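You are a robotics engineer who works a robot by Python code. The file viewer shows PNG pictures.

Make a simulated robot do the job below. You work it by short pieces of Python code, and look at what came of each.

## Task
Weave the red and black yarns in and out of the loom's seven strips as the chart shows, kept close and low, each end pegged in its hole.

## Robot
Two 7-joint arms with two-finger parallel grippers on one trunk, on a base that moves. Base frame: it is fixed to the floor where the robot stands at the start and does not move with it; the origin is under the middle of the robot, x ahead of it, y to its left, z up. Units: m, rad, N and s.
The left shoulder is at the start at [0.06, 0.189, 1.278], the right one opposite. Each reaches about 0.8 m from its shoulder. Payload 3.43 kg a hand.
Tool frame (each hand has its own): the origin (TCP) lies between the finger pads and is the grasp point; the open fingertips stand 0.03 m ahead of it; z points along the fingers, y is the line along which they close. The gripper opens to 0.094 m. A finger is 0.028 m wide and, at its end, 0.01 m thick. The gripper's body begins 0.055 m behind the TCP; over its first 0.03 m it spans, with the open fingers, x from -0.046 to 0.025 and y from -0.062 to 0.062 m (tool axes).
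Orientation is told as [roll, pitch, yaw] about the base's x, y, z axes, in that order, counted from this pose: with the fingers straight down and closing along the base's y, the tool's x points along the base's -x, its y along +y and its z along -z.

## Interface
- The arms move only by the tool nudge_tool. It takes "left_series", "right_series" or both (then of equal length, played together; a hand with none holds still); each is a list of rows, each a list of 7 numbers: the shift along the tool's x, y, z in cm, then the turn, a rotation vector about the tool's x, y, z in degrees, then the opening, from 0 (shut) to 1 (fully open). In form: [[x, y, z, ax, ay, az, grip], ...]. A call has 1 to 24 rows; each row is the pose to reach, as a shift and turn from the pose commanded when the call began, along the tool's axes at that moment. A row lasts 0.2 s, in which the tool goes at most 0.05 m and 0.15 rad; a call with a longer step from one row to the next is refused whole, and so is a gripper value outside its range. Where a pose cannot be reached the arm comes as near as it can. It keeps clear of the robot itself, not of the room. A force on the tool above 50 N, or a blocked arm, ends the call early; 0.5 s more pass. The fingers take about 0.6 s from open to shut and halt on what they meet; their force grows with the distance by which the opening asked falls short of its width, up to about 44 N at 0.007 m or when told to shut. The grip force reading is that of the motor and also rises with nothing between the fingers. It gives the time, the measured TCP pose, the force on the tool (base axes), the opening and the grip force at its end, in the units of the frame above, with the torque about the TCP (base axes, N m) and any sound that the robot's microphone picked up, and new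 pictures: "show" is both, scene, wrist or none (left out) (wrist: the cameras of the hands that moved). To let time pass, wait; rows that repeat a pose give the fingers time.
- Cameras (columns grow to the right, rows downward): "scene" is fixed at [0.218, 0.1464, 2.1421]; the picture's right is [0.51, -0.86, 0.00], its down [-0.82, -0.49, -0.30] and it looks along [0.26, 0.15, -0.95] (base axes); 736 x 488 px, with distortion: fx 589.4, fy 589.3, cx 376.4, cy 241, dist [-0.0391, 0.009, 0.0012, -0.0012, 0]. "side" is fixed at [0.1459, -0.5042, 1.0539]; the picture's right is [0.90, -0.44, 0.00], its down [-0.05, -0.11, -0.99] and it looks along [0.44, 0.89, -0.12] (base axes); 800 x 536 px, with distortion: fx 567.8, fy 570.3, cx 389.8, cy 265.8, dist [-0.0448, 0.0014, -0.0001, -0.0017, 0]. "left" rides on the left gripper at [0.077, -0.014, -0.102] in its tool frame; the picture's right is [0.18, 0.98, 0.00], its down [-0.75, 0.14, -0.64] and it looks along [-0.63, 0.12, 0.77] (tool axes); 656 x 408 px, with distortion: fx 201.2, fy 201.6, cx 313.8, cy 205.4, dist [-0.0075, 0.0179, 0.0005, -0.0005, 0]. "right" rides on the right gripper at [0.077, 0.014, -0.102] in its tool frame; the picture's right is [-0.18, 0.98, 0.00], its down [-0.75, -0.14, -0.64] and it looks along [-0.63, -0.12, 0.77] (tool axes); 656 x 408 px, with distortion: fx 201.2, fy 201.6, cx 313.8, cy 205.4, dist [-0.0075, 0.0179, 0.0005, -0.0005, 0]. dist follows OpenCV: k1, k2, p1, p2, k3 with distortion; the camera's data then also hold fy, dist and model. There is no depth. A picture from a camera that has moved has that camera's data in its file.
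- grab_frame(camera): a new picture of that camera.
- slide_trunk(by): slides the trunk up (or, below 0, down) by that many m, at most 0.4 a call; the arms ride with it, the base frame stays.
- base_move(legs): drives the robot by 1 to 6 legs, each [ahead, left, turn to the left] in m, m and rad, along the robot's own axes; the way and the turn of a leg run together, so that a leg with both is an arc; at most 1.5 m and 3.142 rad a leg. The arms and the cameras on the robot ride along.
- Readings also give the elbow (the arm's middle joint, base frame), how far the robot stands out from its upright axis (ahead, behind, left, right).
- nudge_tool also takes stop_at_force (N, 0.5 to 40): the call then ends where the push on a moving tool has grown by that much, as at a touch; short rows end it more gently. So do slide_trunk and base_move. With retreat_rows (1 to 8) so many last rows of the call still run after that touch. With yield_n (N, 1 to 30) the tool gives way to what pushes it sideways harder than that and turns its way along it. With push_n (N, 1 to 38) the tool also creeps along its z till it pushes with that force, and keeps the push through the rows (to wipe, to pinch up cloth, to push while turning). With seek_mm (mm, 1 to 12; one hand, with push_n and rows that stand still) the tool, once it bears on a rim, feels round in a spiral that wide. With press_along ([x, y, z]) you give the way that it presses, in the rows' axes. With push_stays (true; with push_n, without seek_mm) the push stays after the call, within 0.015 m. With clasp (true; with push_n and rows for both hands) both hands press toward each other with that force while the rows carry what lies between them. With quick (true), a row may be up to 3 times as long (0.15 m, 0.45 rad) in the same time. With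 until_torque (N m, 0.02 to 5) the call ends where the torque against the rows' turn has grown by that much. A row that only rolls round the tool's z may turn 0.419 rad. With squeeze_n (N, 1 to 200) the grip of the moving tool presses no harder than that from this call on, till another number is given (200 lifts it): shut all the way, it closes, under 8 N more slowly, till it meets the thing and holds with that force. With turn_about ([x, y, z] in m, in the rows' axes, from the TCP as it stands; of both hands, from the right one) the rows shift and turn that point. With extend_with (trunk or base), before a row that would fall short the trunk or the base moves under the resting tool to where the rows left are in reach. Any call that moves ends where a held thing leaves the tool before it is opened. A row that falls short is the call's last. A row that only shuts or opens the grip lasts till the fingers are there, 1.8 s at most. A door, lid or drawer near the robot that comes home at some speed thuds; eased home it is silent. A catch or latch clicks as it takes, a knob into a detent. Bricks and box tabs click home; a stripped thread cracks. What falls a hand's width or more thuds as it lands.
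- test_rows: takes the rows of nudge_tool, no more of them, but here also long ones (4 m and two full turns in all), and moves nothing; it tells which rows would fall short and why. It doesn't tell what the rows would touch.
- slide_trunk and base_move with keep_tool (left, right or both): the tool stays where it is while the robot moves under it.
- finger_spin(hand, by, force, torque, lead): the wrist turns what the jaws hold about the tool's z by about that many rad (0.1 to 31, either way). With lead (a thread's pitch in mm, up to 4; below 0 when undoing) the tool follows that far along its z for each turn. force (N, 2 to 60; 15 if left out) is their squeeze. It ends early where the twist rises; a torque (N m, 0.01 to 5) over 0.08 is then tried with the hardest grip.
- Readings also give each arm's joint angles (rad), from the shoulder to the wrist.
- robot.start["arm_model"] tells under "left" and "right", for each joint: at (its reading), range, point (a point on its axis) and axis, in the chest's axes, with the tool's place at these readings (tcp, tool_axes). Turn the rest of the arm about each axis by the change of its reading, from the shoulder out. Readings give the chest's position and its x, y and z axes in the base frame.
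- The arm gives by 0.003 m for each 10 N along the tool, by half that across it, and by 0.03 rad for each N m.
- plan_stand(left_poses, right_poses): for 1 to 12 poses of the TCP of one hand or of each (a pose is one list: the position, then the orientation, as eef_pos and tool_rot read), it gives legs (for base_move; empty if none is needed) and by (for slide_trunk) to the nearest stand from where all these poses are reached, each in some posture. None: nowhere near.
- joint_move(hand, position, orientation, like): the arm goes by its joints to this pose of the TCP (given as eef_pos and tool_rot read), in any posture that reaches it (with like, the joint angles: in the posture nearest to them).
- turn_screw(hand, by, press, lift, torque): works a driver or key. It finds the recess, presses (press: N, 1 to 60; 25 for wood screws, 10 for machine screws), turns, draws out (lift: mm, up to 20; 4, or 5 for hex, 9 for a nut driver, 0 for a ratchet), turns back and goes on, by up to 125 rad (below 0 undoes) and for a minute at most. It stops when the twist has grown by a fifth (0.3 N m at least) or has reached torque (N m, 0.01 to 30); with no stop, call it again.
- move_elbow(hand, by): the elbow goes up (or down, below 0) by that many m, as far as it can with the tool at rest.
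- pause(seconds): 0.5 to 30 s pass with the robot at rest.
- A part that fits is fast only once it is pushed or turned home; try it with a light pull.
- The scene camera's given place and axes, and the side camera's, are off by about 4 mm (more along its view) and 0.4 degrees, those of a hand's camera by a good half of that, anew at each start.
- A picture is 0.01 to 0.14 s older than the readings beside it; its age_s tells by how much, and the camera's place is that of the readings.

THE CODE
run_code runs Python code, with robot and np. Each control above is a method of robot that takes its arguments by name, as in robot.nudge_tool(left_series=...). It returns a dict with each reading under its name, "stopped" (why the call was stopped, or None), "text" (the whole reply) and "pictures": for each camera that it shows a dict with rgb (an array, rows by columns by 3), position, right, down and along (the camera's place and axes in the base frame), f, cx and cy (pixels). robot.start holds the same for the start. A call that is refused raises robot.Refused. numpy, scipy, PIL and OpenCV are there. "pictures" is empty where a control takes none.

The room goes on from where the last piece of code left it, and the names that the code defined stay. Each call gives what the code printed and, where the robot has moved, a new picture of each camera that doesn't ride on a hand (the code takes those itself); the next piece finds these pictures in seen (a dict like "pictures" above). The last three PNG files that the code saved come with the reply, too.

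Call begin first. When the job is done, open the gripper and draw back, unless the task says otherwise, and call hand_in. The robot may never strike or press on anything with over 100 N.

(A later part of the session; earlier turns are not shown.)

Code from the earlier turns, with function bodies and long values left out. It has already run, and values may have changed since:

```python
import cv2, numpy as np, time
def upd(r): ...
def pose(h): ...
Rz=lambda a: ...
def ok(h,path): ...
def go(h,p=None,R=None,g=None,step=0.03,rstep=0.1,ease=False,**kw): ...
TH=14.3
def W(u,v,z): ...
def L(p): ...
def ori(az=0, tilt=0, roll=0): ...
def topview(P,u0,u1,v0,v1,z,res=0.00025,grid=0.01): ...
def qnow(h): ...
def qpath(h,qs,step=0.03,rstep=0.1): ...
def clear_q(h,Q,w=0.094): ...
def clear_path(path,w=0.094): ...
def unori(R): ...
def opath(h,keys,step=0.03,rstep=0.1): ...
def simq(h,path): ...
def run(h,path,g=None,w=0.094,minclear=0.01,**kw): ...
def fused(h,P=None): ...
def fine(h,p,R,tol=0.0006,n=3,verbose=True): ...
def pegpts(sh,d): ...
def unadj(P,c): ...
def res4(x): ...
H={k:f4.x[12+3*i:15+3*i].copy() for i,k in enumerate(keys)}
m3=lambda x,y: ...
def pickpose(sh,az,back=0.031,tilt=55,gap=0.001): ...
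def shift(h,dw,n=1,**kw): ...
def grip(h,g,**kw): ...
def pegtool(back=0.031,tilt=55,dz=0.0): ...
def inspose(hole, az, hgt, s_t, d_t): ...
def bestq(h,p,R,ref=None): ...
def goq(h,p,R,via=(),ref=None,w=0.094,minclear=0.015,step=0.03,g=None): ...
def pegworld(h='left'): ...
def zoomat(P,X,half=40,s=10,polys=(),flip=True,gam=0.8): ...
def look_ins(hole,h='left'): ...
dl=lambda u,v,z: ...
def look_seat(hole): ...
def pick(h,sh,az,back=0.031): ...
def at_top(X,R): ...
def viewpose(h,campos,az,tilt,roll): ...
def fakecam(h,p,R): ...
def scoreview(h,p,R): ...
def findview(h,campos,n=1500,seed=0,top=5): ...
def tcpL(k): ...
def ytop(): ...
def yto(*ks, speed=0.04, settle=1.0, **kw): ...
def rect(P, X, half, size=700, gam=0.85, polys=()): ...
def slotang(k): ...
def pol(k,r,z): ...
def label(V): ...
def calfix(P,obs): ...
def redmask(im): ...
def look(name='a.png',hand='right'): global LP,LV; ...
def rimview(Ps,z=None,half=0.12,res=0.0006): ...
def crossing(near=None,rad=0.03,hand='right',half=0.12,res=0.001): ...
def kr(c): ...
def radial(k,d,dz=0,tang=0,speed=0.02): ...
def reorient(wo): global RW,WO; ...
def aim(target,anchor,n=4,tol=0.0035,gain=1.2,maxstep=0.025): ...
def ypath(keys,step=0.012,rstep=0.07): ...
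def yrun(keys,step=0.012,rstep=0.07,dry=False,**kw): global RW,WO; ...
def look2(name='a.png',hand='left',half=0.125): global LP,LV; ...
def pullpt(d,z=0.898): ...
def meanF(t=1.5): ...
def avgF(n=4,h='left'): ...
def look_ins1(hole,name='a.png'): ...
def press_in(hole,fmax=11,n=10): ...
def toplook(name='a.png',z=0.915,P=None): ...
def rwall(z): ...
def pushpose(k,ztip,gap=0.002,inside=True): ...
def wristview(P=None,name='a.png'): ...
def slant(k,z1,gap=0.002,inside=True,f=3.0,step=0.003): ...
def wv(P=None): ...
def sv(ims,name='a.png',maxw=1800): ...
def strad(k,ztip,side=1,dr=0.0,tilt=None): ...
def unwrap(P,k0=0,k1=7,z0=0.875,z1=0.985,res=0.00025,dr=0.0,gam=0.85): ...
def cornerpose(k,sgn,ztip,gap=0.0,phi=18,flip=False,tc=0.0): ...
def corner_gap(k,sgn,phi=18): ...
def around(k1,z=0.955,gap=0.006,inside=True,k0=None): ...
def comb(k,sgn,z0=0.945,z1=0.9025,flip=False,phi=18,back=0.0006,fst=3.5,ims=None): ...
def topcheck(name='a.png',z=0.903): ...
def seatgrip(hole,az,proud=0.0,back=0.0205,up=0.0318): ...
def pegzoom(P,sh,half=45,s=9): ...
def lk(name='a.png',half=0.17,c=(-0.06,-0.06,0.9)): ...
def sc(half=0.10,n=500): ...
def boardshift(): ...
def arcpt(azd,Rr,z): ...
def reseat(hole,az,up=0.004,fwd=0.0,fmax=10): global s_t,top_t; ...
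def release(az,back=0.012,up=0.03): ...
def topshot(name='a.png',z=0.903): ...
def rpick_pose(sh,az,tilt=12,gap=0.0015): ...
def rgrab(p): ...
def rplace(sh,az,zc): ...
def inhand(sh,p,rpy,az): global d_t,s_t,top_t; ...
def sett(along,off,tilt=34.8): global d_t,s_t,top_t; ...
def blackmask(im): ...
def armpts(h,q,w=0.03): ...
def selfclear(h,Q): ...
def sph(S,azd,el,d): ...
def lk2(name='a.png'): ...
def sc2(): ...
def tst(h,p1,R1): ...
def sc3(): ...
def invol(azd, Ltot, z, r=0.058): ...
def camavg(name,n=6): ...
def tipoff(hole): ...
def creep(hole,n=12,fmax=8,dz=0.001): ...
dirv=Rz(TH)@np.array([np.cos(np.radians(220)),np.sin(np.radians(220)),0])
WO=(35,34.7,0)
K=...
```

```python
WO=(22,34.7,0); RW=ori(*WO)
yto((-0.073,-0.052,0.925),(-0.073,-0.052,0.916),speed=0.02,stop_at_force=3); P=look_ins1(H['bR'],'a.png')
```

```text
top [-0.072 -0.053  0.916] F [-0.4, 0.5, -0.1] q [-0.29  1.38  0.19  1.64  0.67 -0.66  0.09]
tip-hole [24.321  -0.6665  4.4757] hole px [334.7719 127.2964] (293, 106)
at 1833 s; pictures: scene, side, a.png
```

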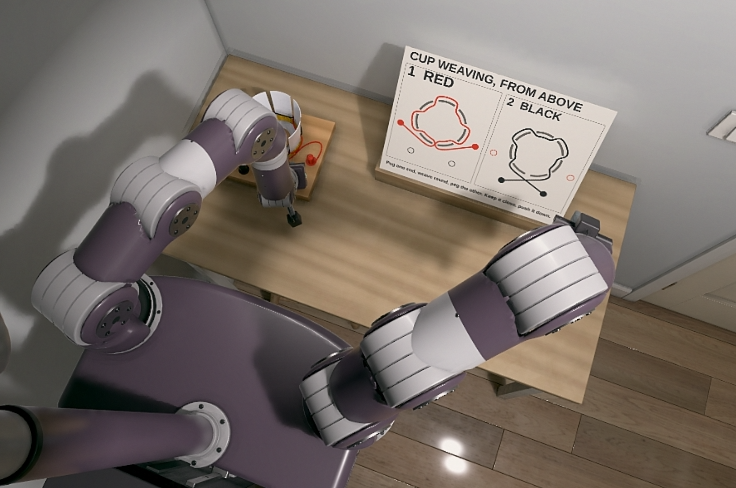

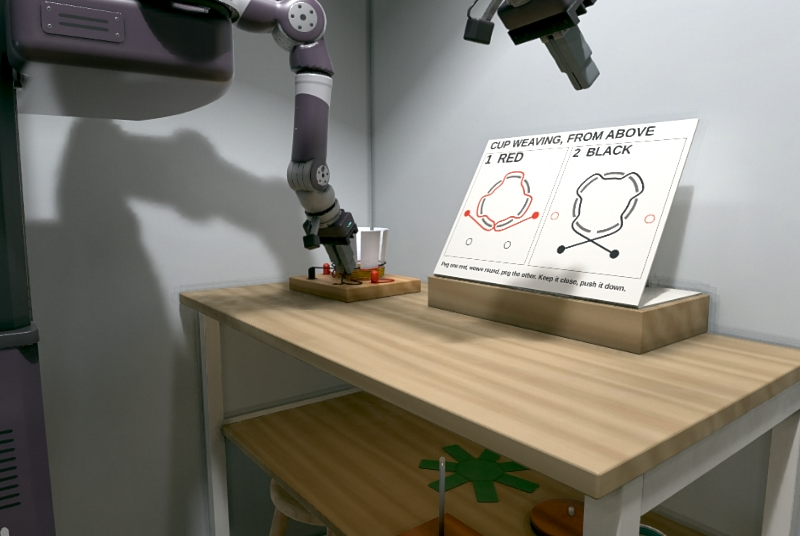

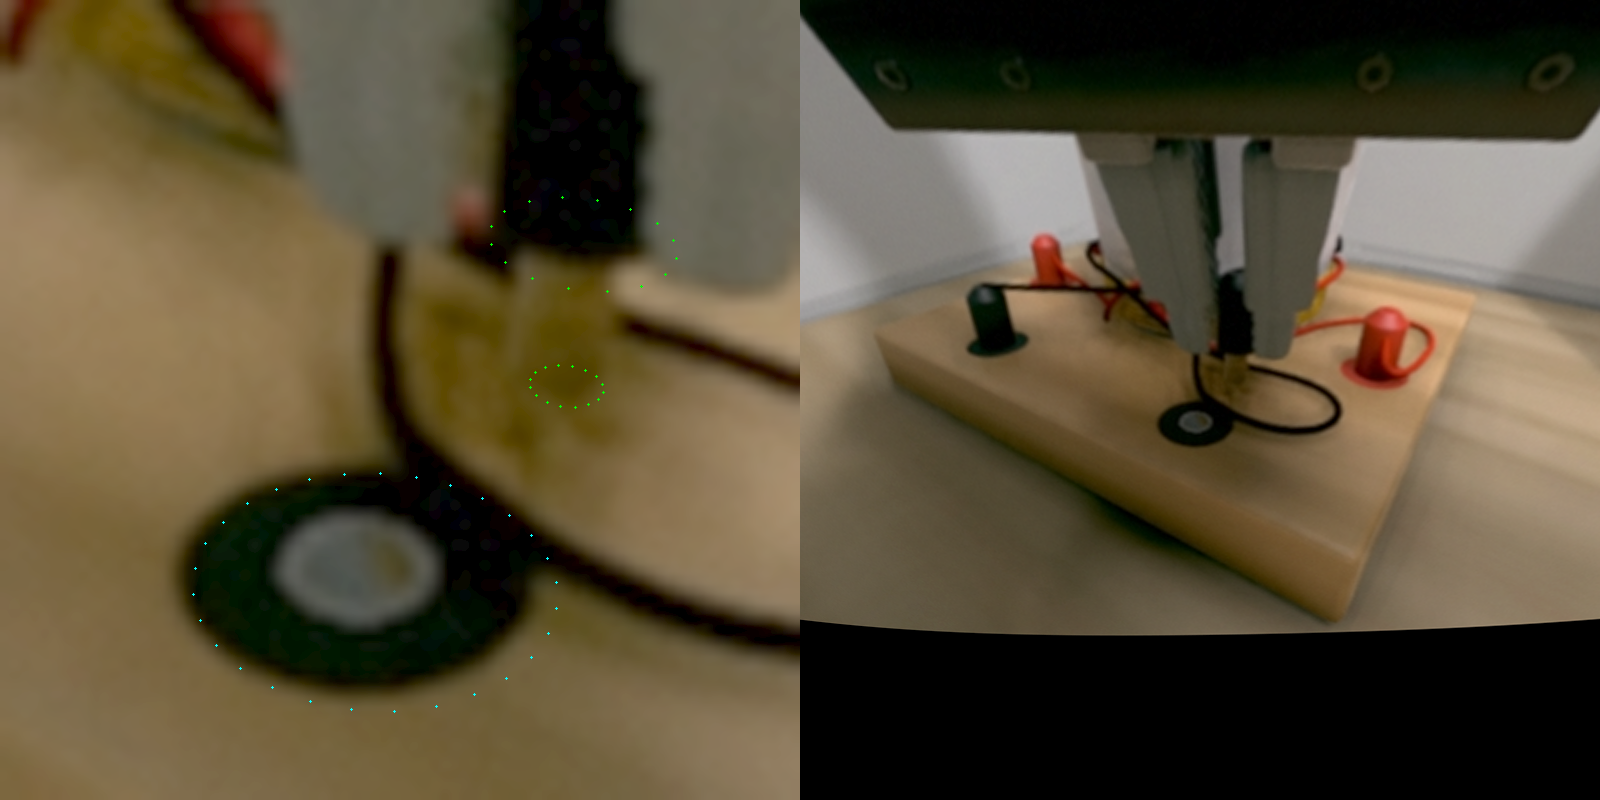

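```python
for i in range(8):
    r=shift('left',[0,0,-0.001],n=2); F=avgF(1); t=tipoff(H['bR']); print(np.round(F,1),t)
    if F[2]>1.8: break
zc=t[2]+0.25*F[2]*0+0.3; print('contact',zc)
shift('left',[0,0,0.0003*F[2]+0.0011],n=2); upd(robot.pause(seconds=0.5)); e=tipoff(H['bR'])/1000; print(e,avgF(1))
r=shift('left',Rz(TH)@(np.array([-0.009,0.001,e[2]])-e),n=22,stop_at_force=3); print(r['stopped']); upd(robot.pause(seconds=0.5))
P=look_ins1(H['bR'],'a.png')
```

```text
[ 0.1  0.3 -0.3] [24.3 -0.7  4.5]
[ 0.2 -0.5 -0.2] [24.2 -1.2  1.5]
[ 0.2 -0.1 -1.1] [24.2  0.5  1.4]
[-0.6  0.1 -0.6] [24.2  0.5  1.4]
[-0.4  0.2  0.3] [24.2  0.4  1.4]
[0.  0.4 4.5] [24.7  1.5  1.2]
contact 1.5
[0.0257 0.0009 0.0009] [0.3 0.1 0.8]
stopped in row 13 (left hand): the force on the tool changed by as much as was asked; the commanded pose now lies on the row's line, as far along as the tool got
tip-hole [6.099  0.1065 0.3709] hole px [320.1252 142.1738] (278, 119)
at 1845 s; pictures: scene, side, a.png
```

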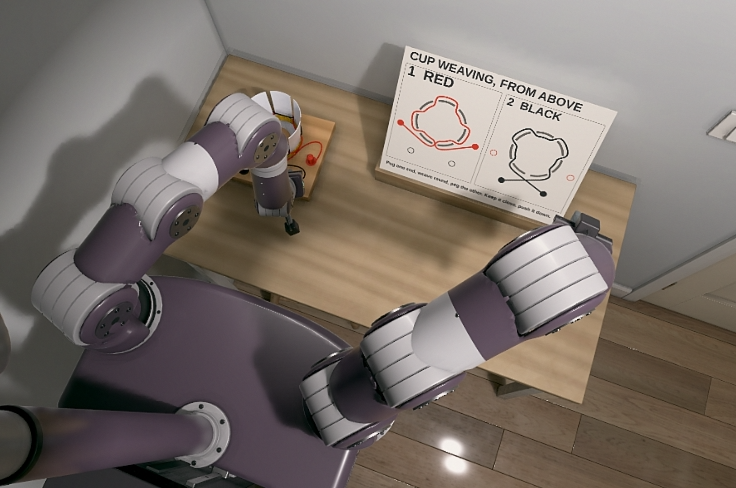

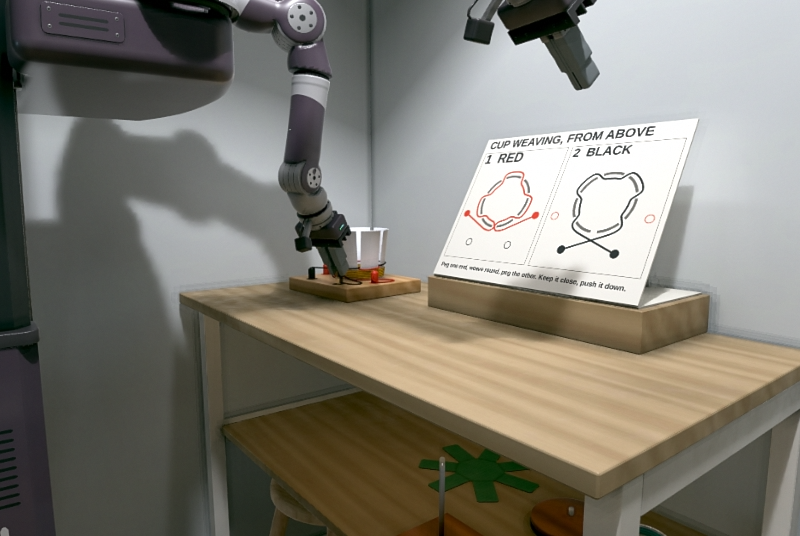

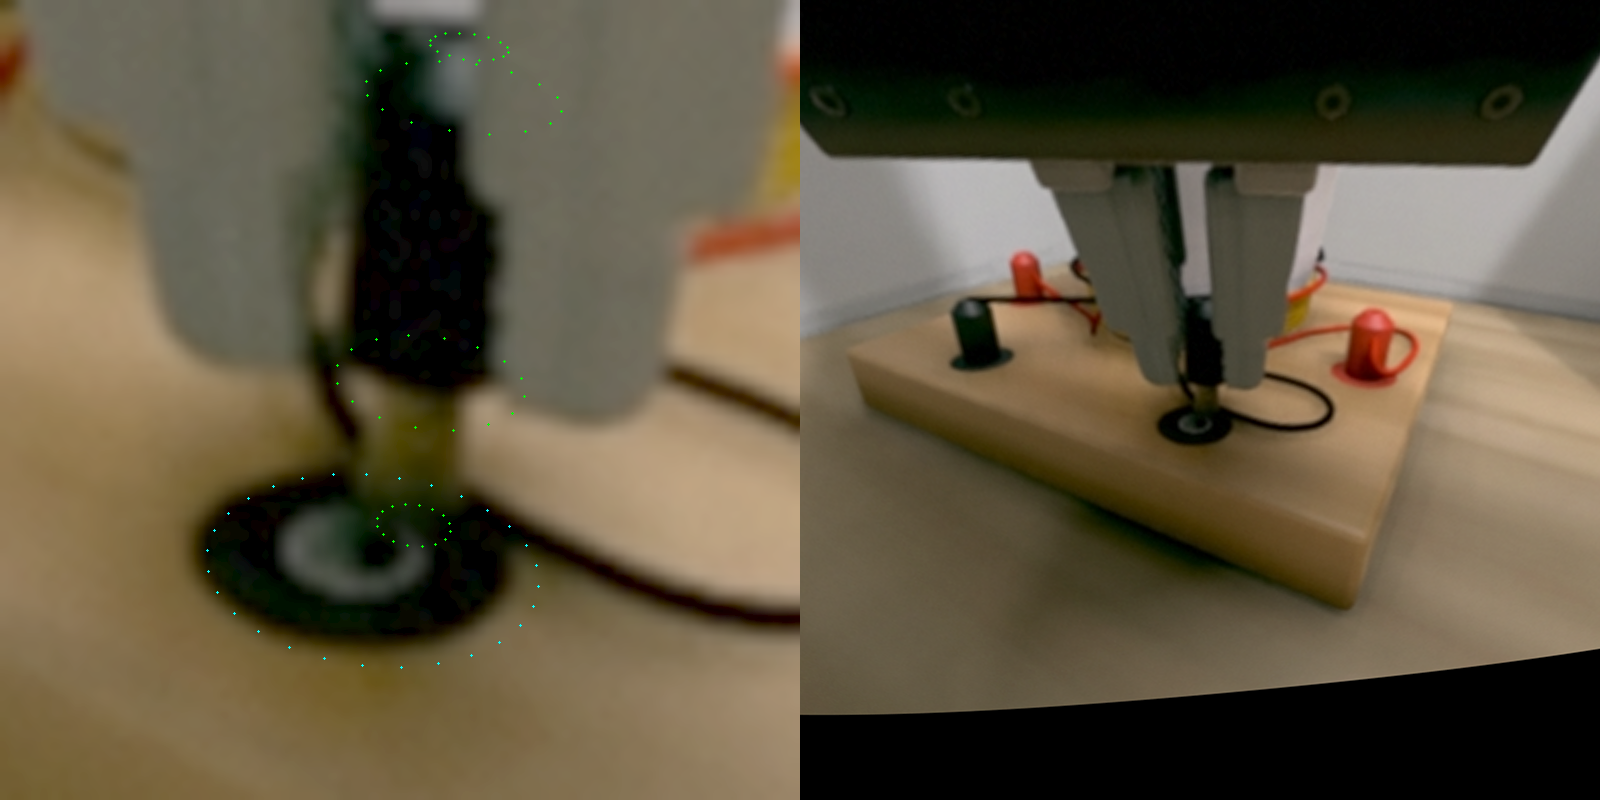

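```python
shift('left',[0,0,0.0018],n=2); upd(robot.pause(seconds=0.5)); e=tipoff(H['bR'])/1000; print(e)
r=shift('left',Rz(TH)@(np.array([0.0003,0.0016,0.0025])-e),n=6,stop_at_force=3); print(r['stopped']); upd(robot.pause(seconds=0.5))
P=look_ins1(H['bR'],'a.png')
```

```text
[0.0068 0.0014 0.0033]
None
tip-hole [0.1329 1.1782 2.1028] hole px [315.584  143.7858] (274, 120)
at 1848 s; pictures: scene, side, a.png
```

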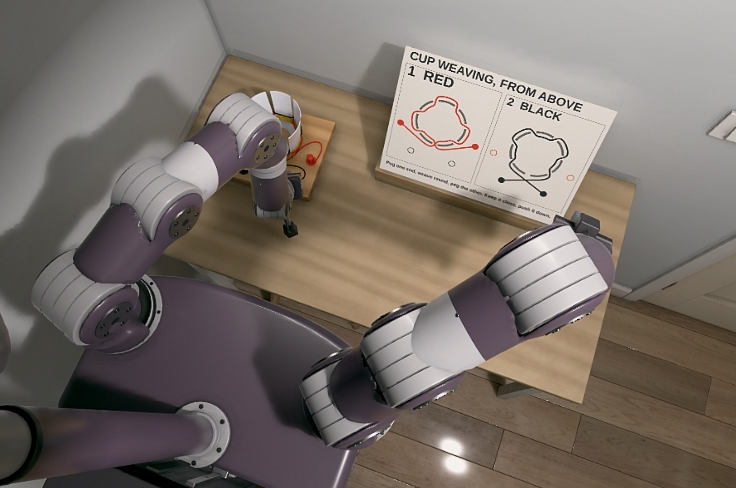

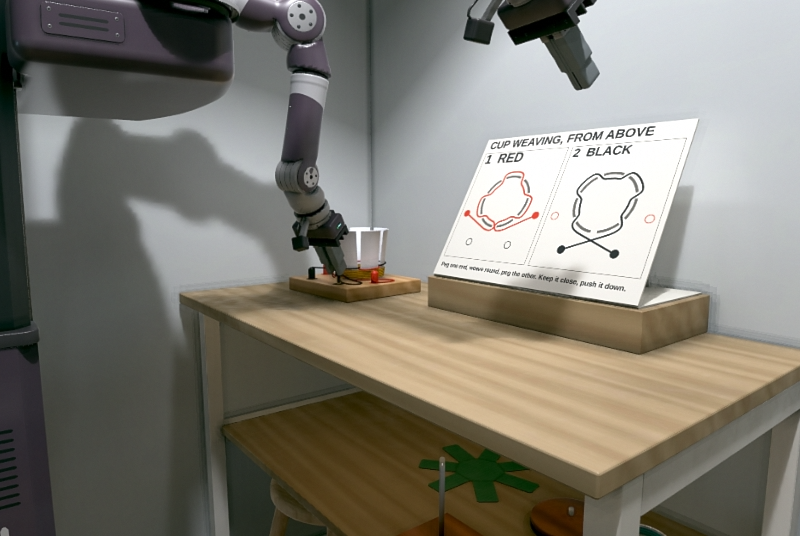

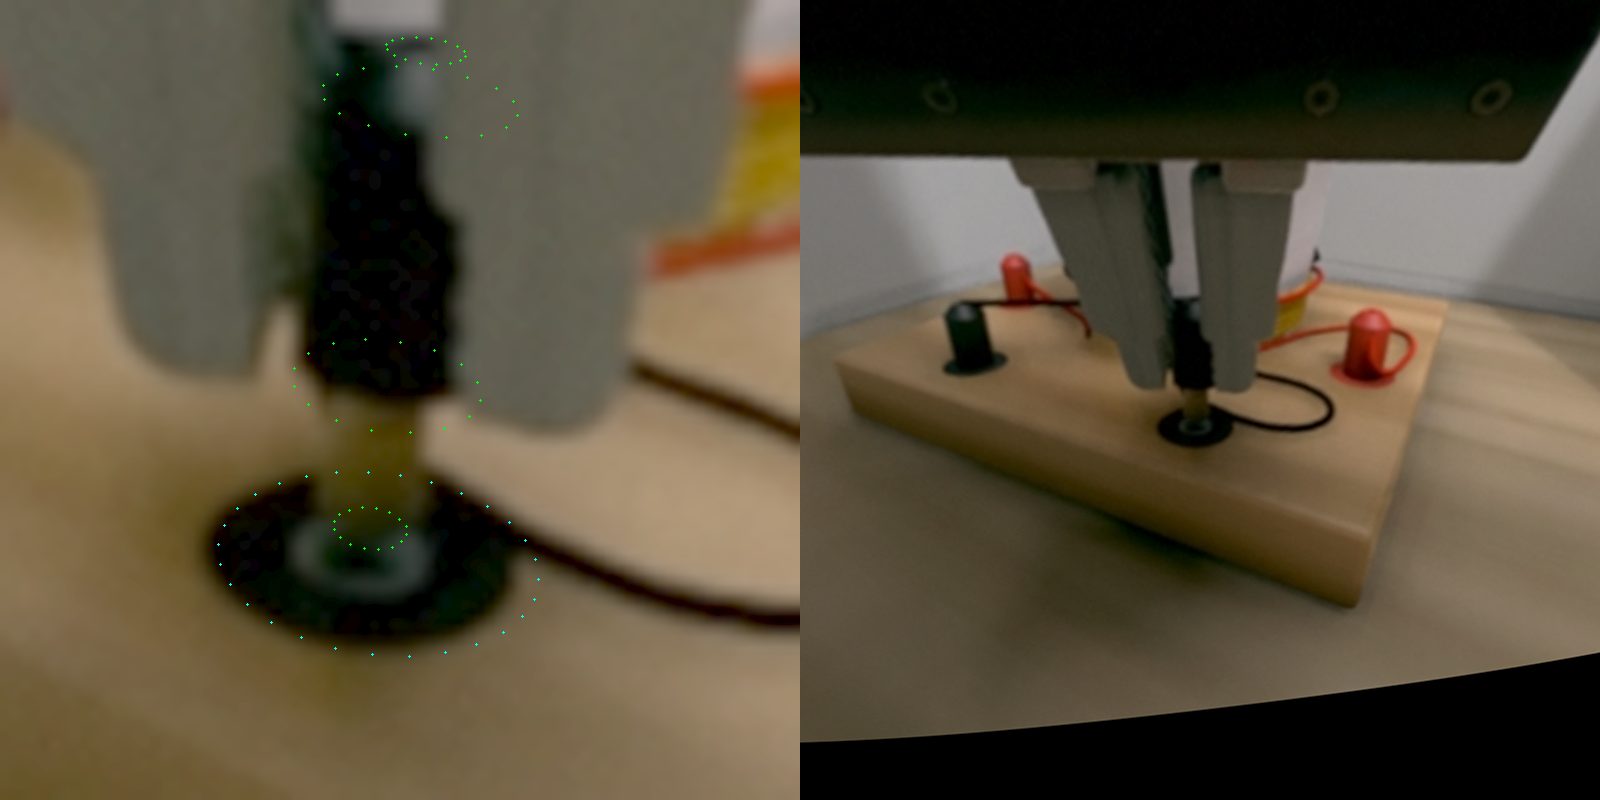

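```python
creep(H['bR'],n=11,fmax=6); P=look_ins1(H['bR'],'a.png')
```

```text
[0.1 0.3 0. ] tip [-0.4  1.   2.3] [0.0, -0.01, 0.01] tcp 52.5
[ 0.   0.3 -0.4] tip [-0.1  1.5  0.4] [0.01, 0.01, 0.01] tcp 50.6
[-0.3  0.4  0. ] tip [-0.7  0.8 -0.6] [0.01, 0.03, 0.01] tcp 49.7
[ 0.5  0.2 -0. ] tip [-0.1  0.9 -1.9] [0.0, -0.01, 0.01] tcp 48.4
[-1.1 -0.3 -0.2] tip [-0.4  0.4 -2.5] [-0.06, 0.09, 0.03] tcp 47.8
[-1.2  0.9  0.2] tip [-0.1  1.4 -3.5] [0.05, 0.05, 0.02] tcp 46.8
[ 0.2 -0.5  2.2] tip [-0.5  1.4 -4.3] [0.0, -0.03, -0.02] tcp 45.9
[-0.8 -0.4  2.2] tip [-0.4  1.5 -4.5] [0.0, 0.0, 0.06] tcp 45.8
[0.9 0.7 1. ] tip [ 0.1  1.4 -5.8] [0.05, -0.06, 0.01] tcp 44.4
[1.4 1.  2. ] tip [ 0.4  1.3 -7.4] [0.12, -0.06, 0.01] tcp 42.8
[-0.5 -0.1  2.9] tip [ 0.3  1.4 -7.4] [0.05, -0.03, 0.02] tcp 42.9
tip-hole [ 0.2847  1.4097 -7.3639] hole px [313.1169 153.5063] (271, 131)
at 1867 s; pictures: scene, side, a.png
```

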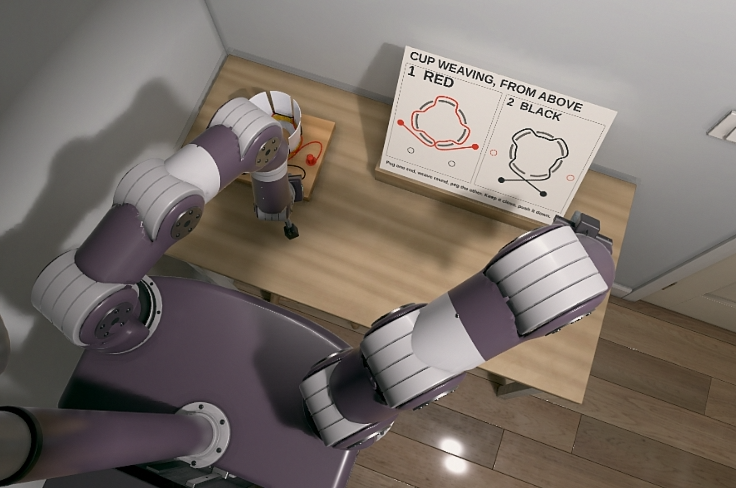

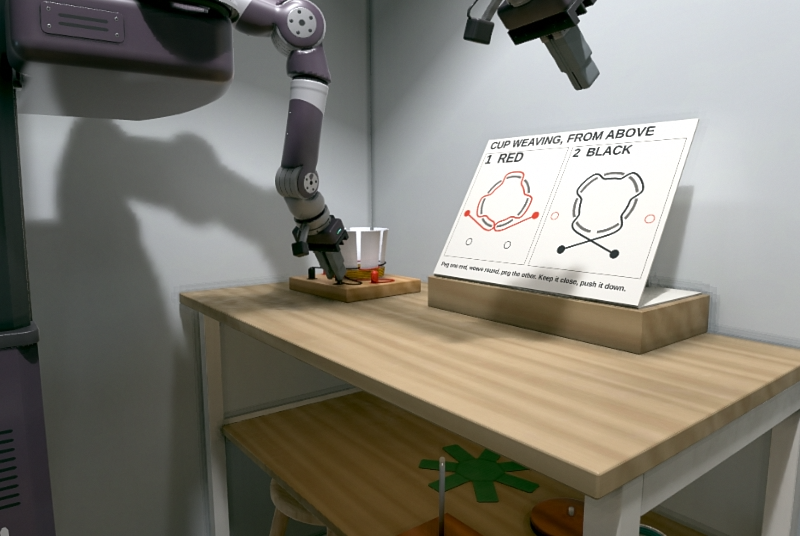

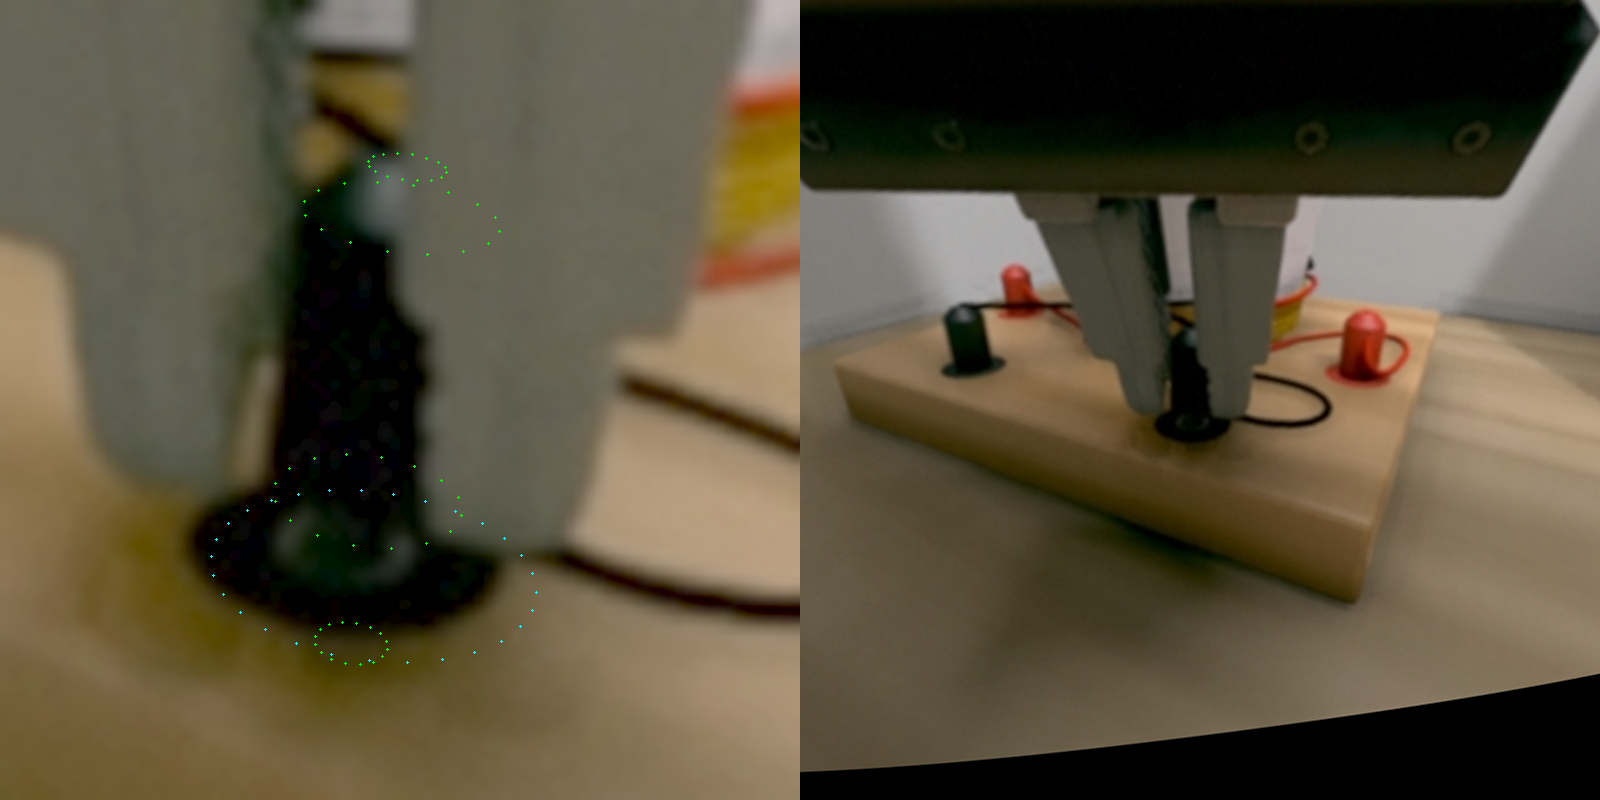

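```python
creep(H['bR'],n=14,fmax=12); P=look_ins1(H['bR'],'a.png'); lk2('b.png')
```

```text
[0.9 0.8 5. ] tip [-0.3  0.9 -7.8] [0.15, -0.12, 0.04] tcp 42.3
[-1.3  0.7  6.3] tip [ 0.8  1.3 -8.2] [0.09, -0.09, 0.03] tcp 42.0
[-2.3  3.7  7.8] tip [-0.3  0.8 -9.3] [0.22, -0.03, 0.08] tcp 40.9
[-1.8  0.7  6.1] tip [ -0.3   1.1 -11.1] [0.13, -0.06, 0.07] tcp 39.1
[-1.1  0.5  5.4] tip [ -0.3   1.9 -13.6] [0.13, -0.08, 0.0] tcp 36.6
[-1.4 -2.1  7.6] tip [ -0.4   1.4 -12.9] [0.09, -0.12, 0.02] tcp 37.2
[ 1.  -0.4  4.9] tip [ -0.5   1.4 -12.9] [0.05, -0.14, -0.02] tcp 37.2
[-1.4  0.6  8.2] tip [ -0.5   1.2 -13.9] [0.19, -0.14, 0.03] tcp 36.3
[-0.5  0.1 13.4] tip [ -1.2   2.  -13.3] [0.24, -0.27, 0.0] tcp 36.7
tip-hole [ -1.2445   1.9663 -13.2541] hole px [310.7277 162.0487] (269, 140)
at 1882 s; pictures: scene, side, a.png, b.png
```

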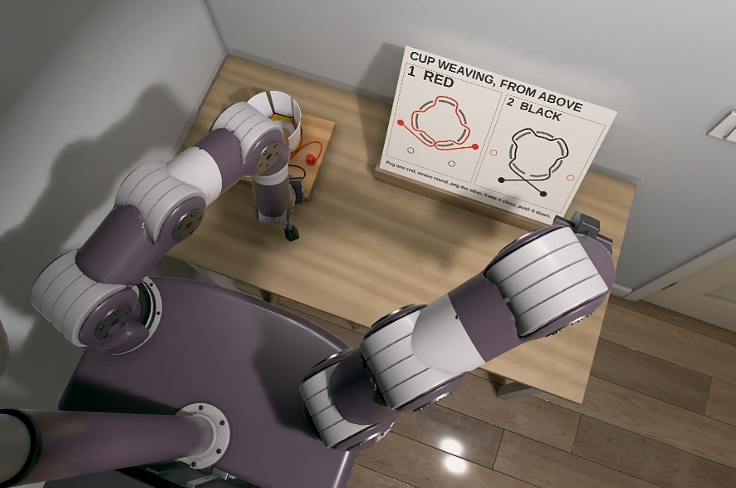

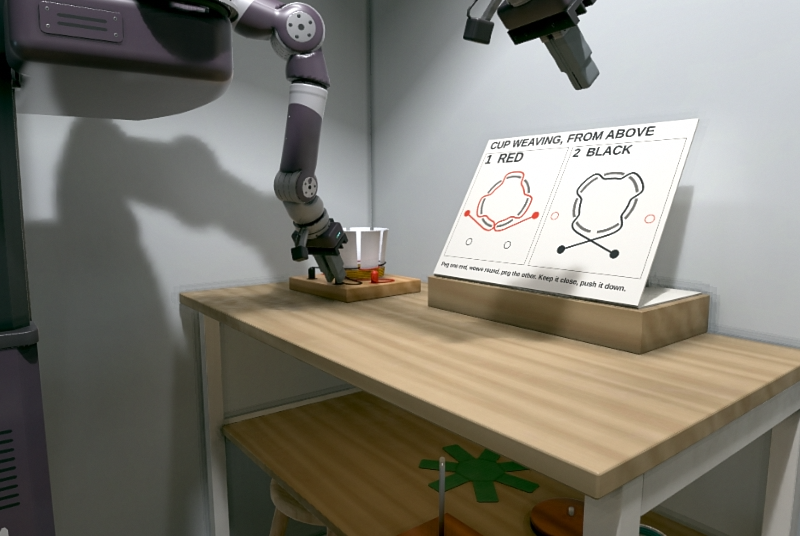

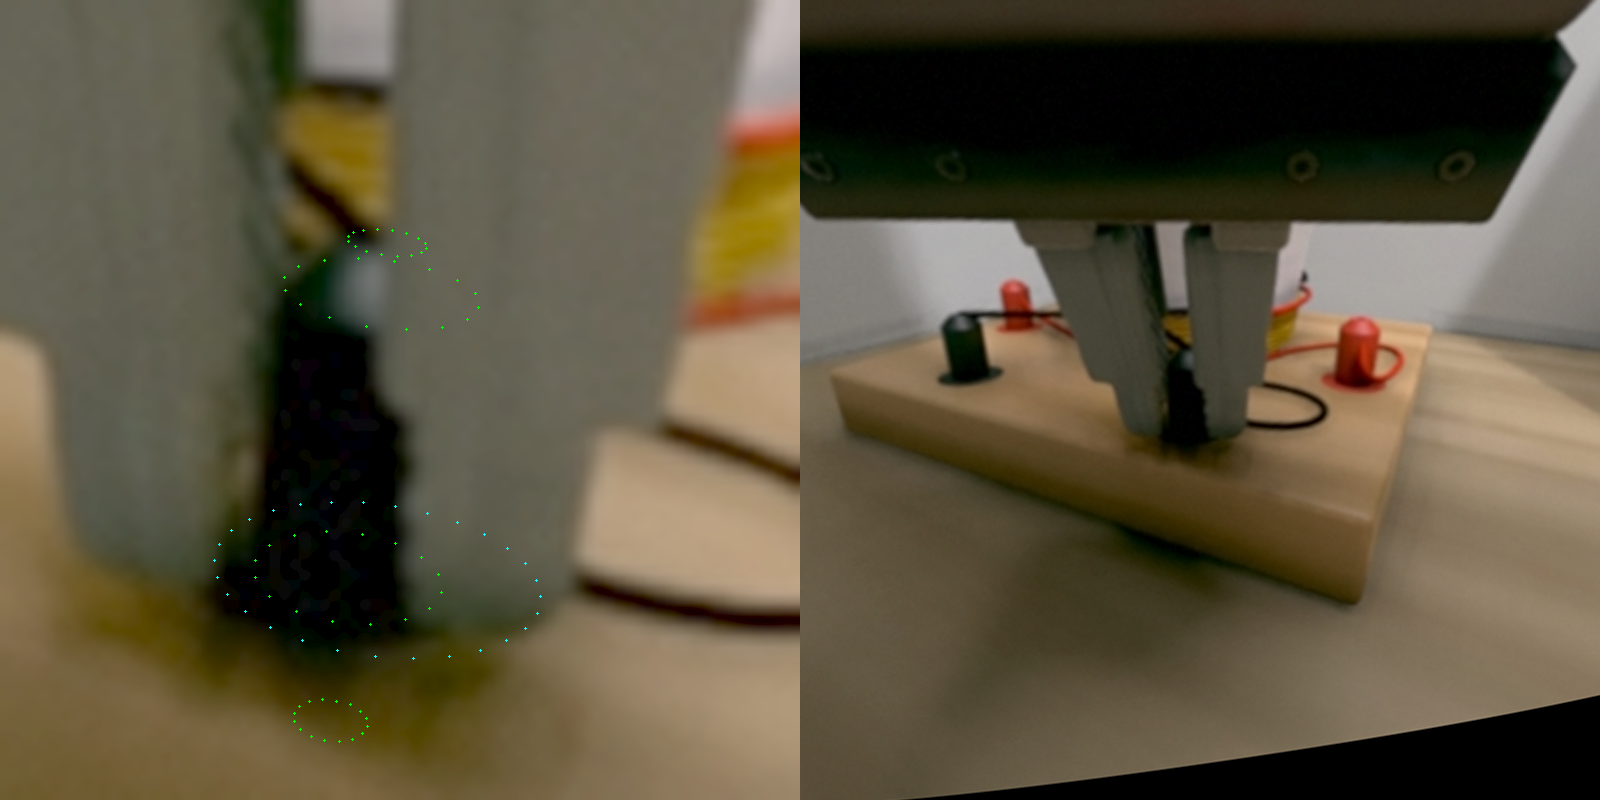

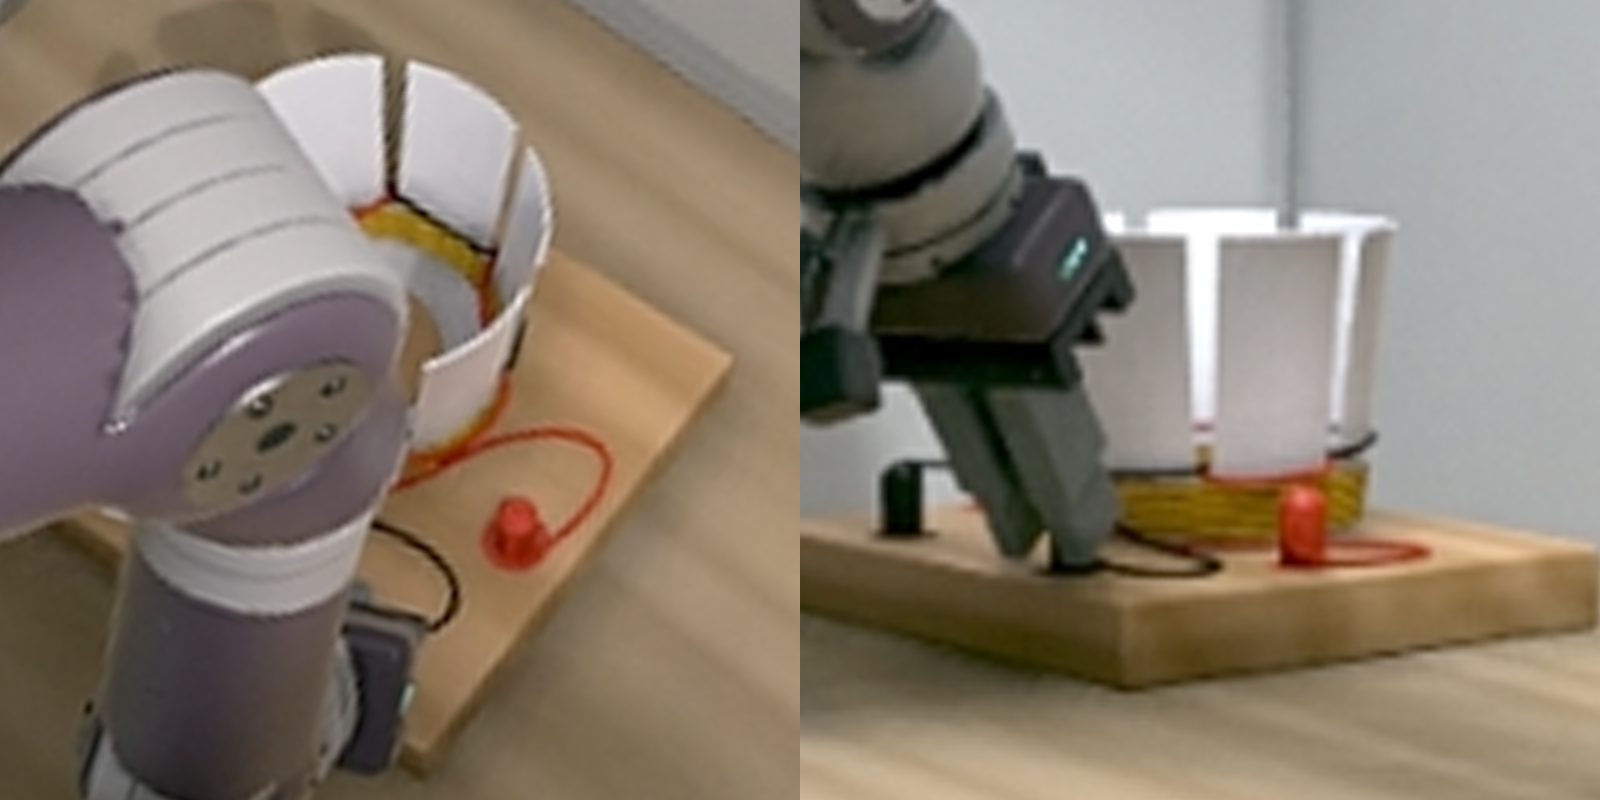

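```python
creep(H['bR'],n=2,fmax=16,dz=0.0008)
P0,P1=release(22); hb=H['bR']+Rz(TH)@np.array([-0.0005,0.0015,0])
sv([pegzoom(P1,hb),rect(P1,H['bR']+[0,0,0.01],0.13,800)['rgb']],'a.png'); lk2('b.png')
```

```text
[-1.4 -0.2 16.6] tip [ -0.9   1.4 -14. ] [0.23, -0.28, 0.03] tcp 35.9
at 1889 s; pictures: scene, side, a.png, b.png
```

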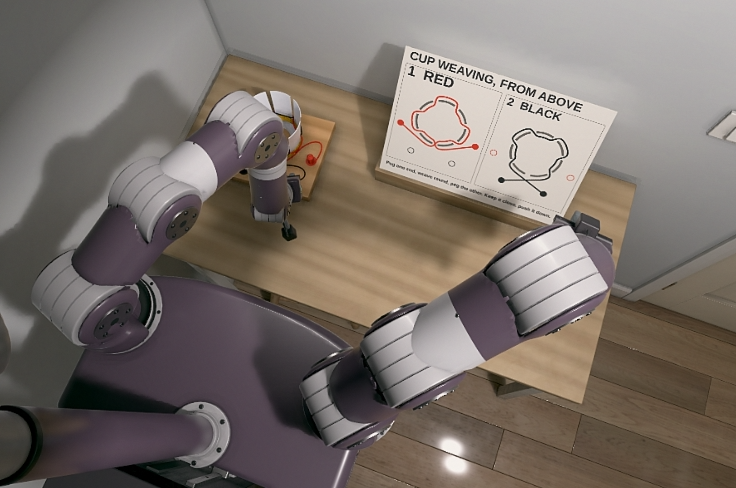

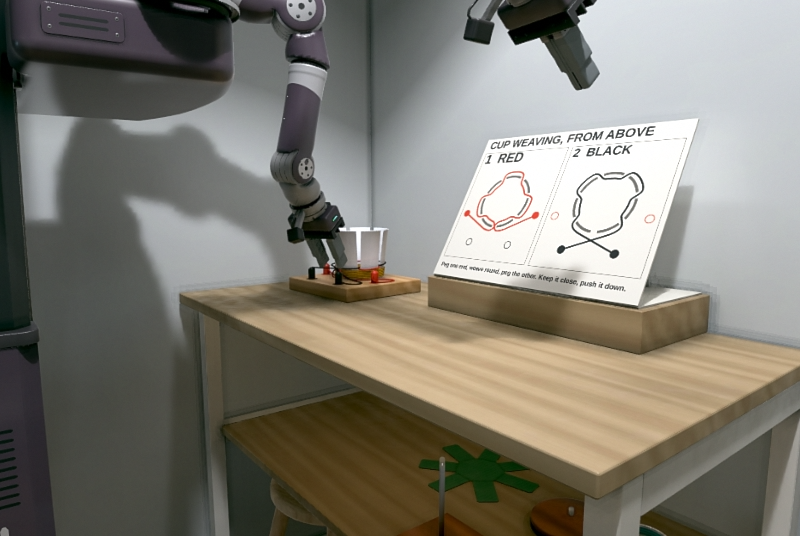

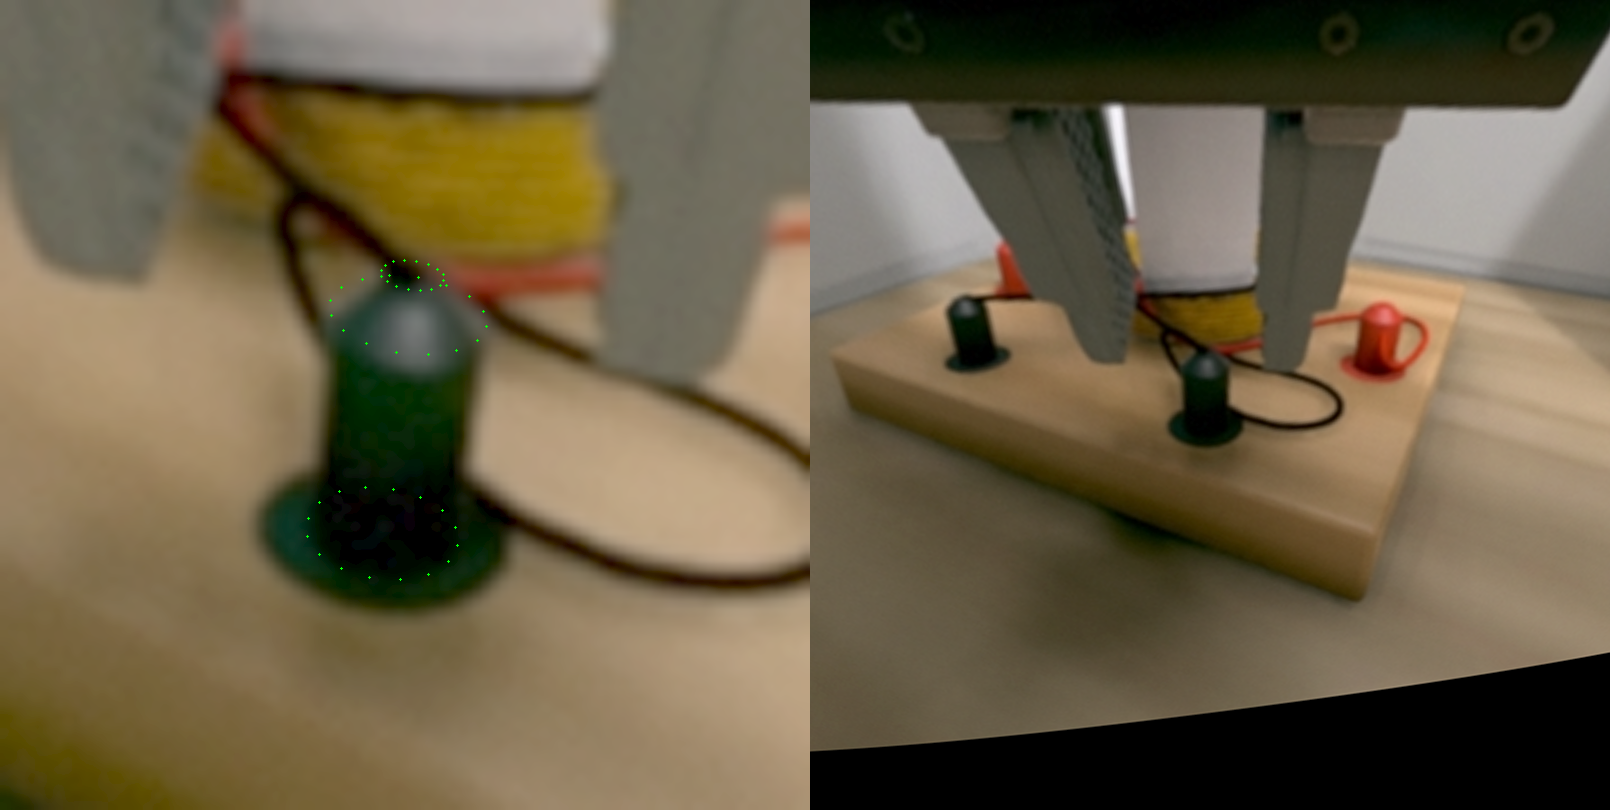

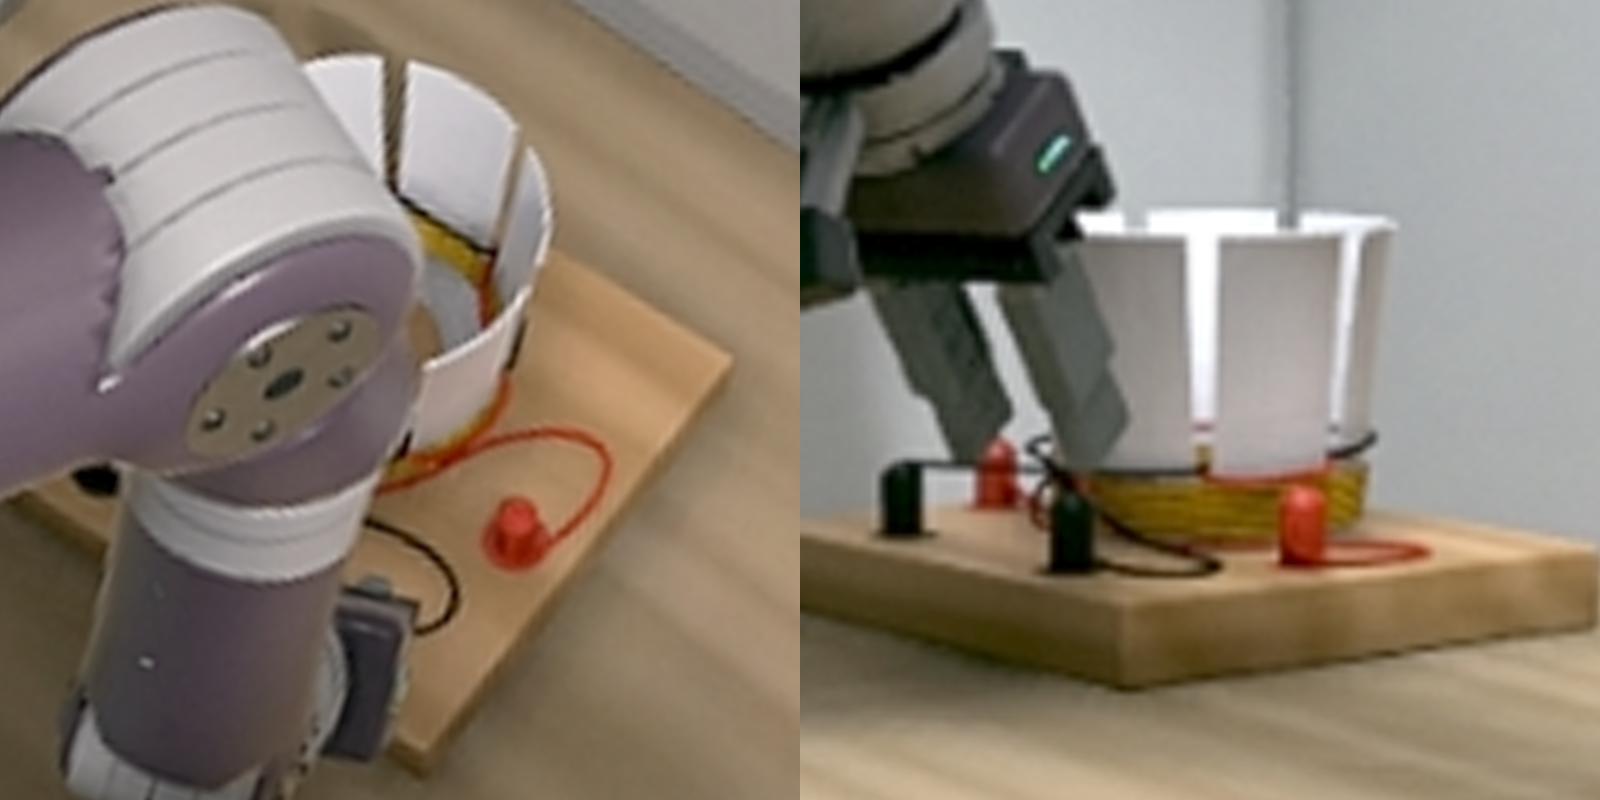

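```python
p=L(pose('left')[0])
path=opath('left',[(*p,22,34.7,0),(p[0]-0.01,p[1],0.99,22,34.7,0),(-0.11,-0.06,1.10,22,34.7,0)])
run('left',path,w=0.035); grip('left',0.0,squeeze_n=8)
q=bestq('left',W(0,0,1.09),ori(0,0,0),ref=[0,1.1,0.4,0.9,0,0.7,0]); path,Q=qpath('left',[q],step=0.02,rstep=0.07); c=clear_q('left',Q[::3],0.0); print(c)
assert min(c.values())>0.04
run('left',path,w=0.0); go('left',W(-0.005,0,1.08),ori(0,0,0),step=0.015); upd(robot.pause(seconds=0.7))
P=camavg('left',4); a=topview(P,-0.125,0.10,-0.125,0.125,0.9,0.00025,grid=0); b=rect(camavg('side',4),W(0,0,0.92),0.125,900)['rgb']; sv([a,b],'a.png')
sv([rect(camavg('scene',4),W(-0.02,0,0.9),0.13,900)['rgb']],'b.png')
```

```text
{'wallL': 0.164, 'wallB': 0.151, 'table': 0.199, 'cup': 0.065, 'board': 0.172, 'chart': 0.145}
at 1897 s; pictures: scene, side, a.png, b.png
```

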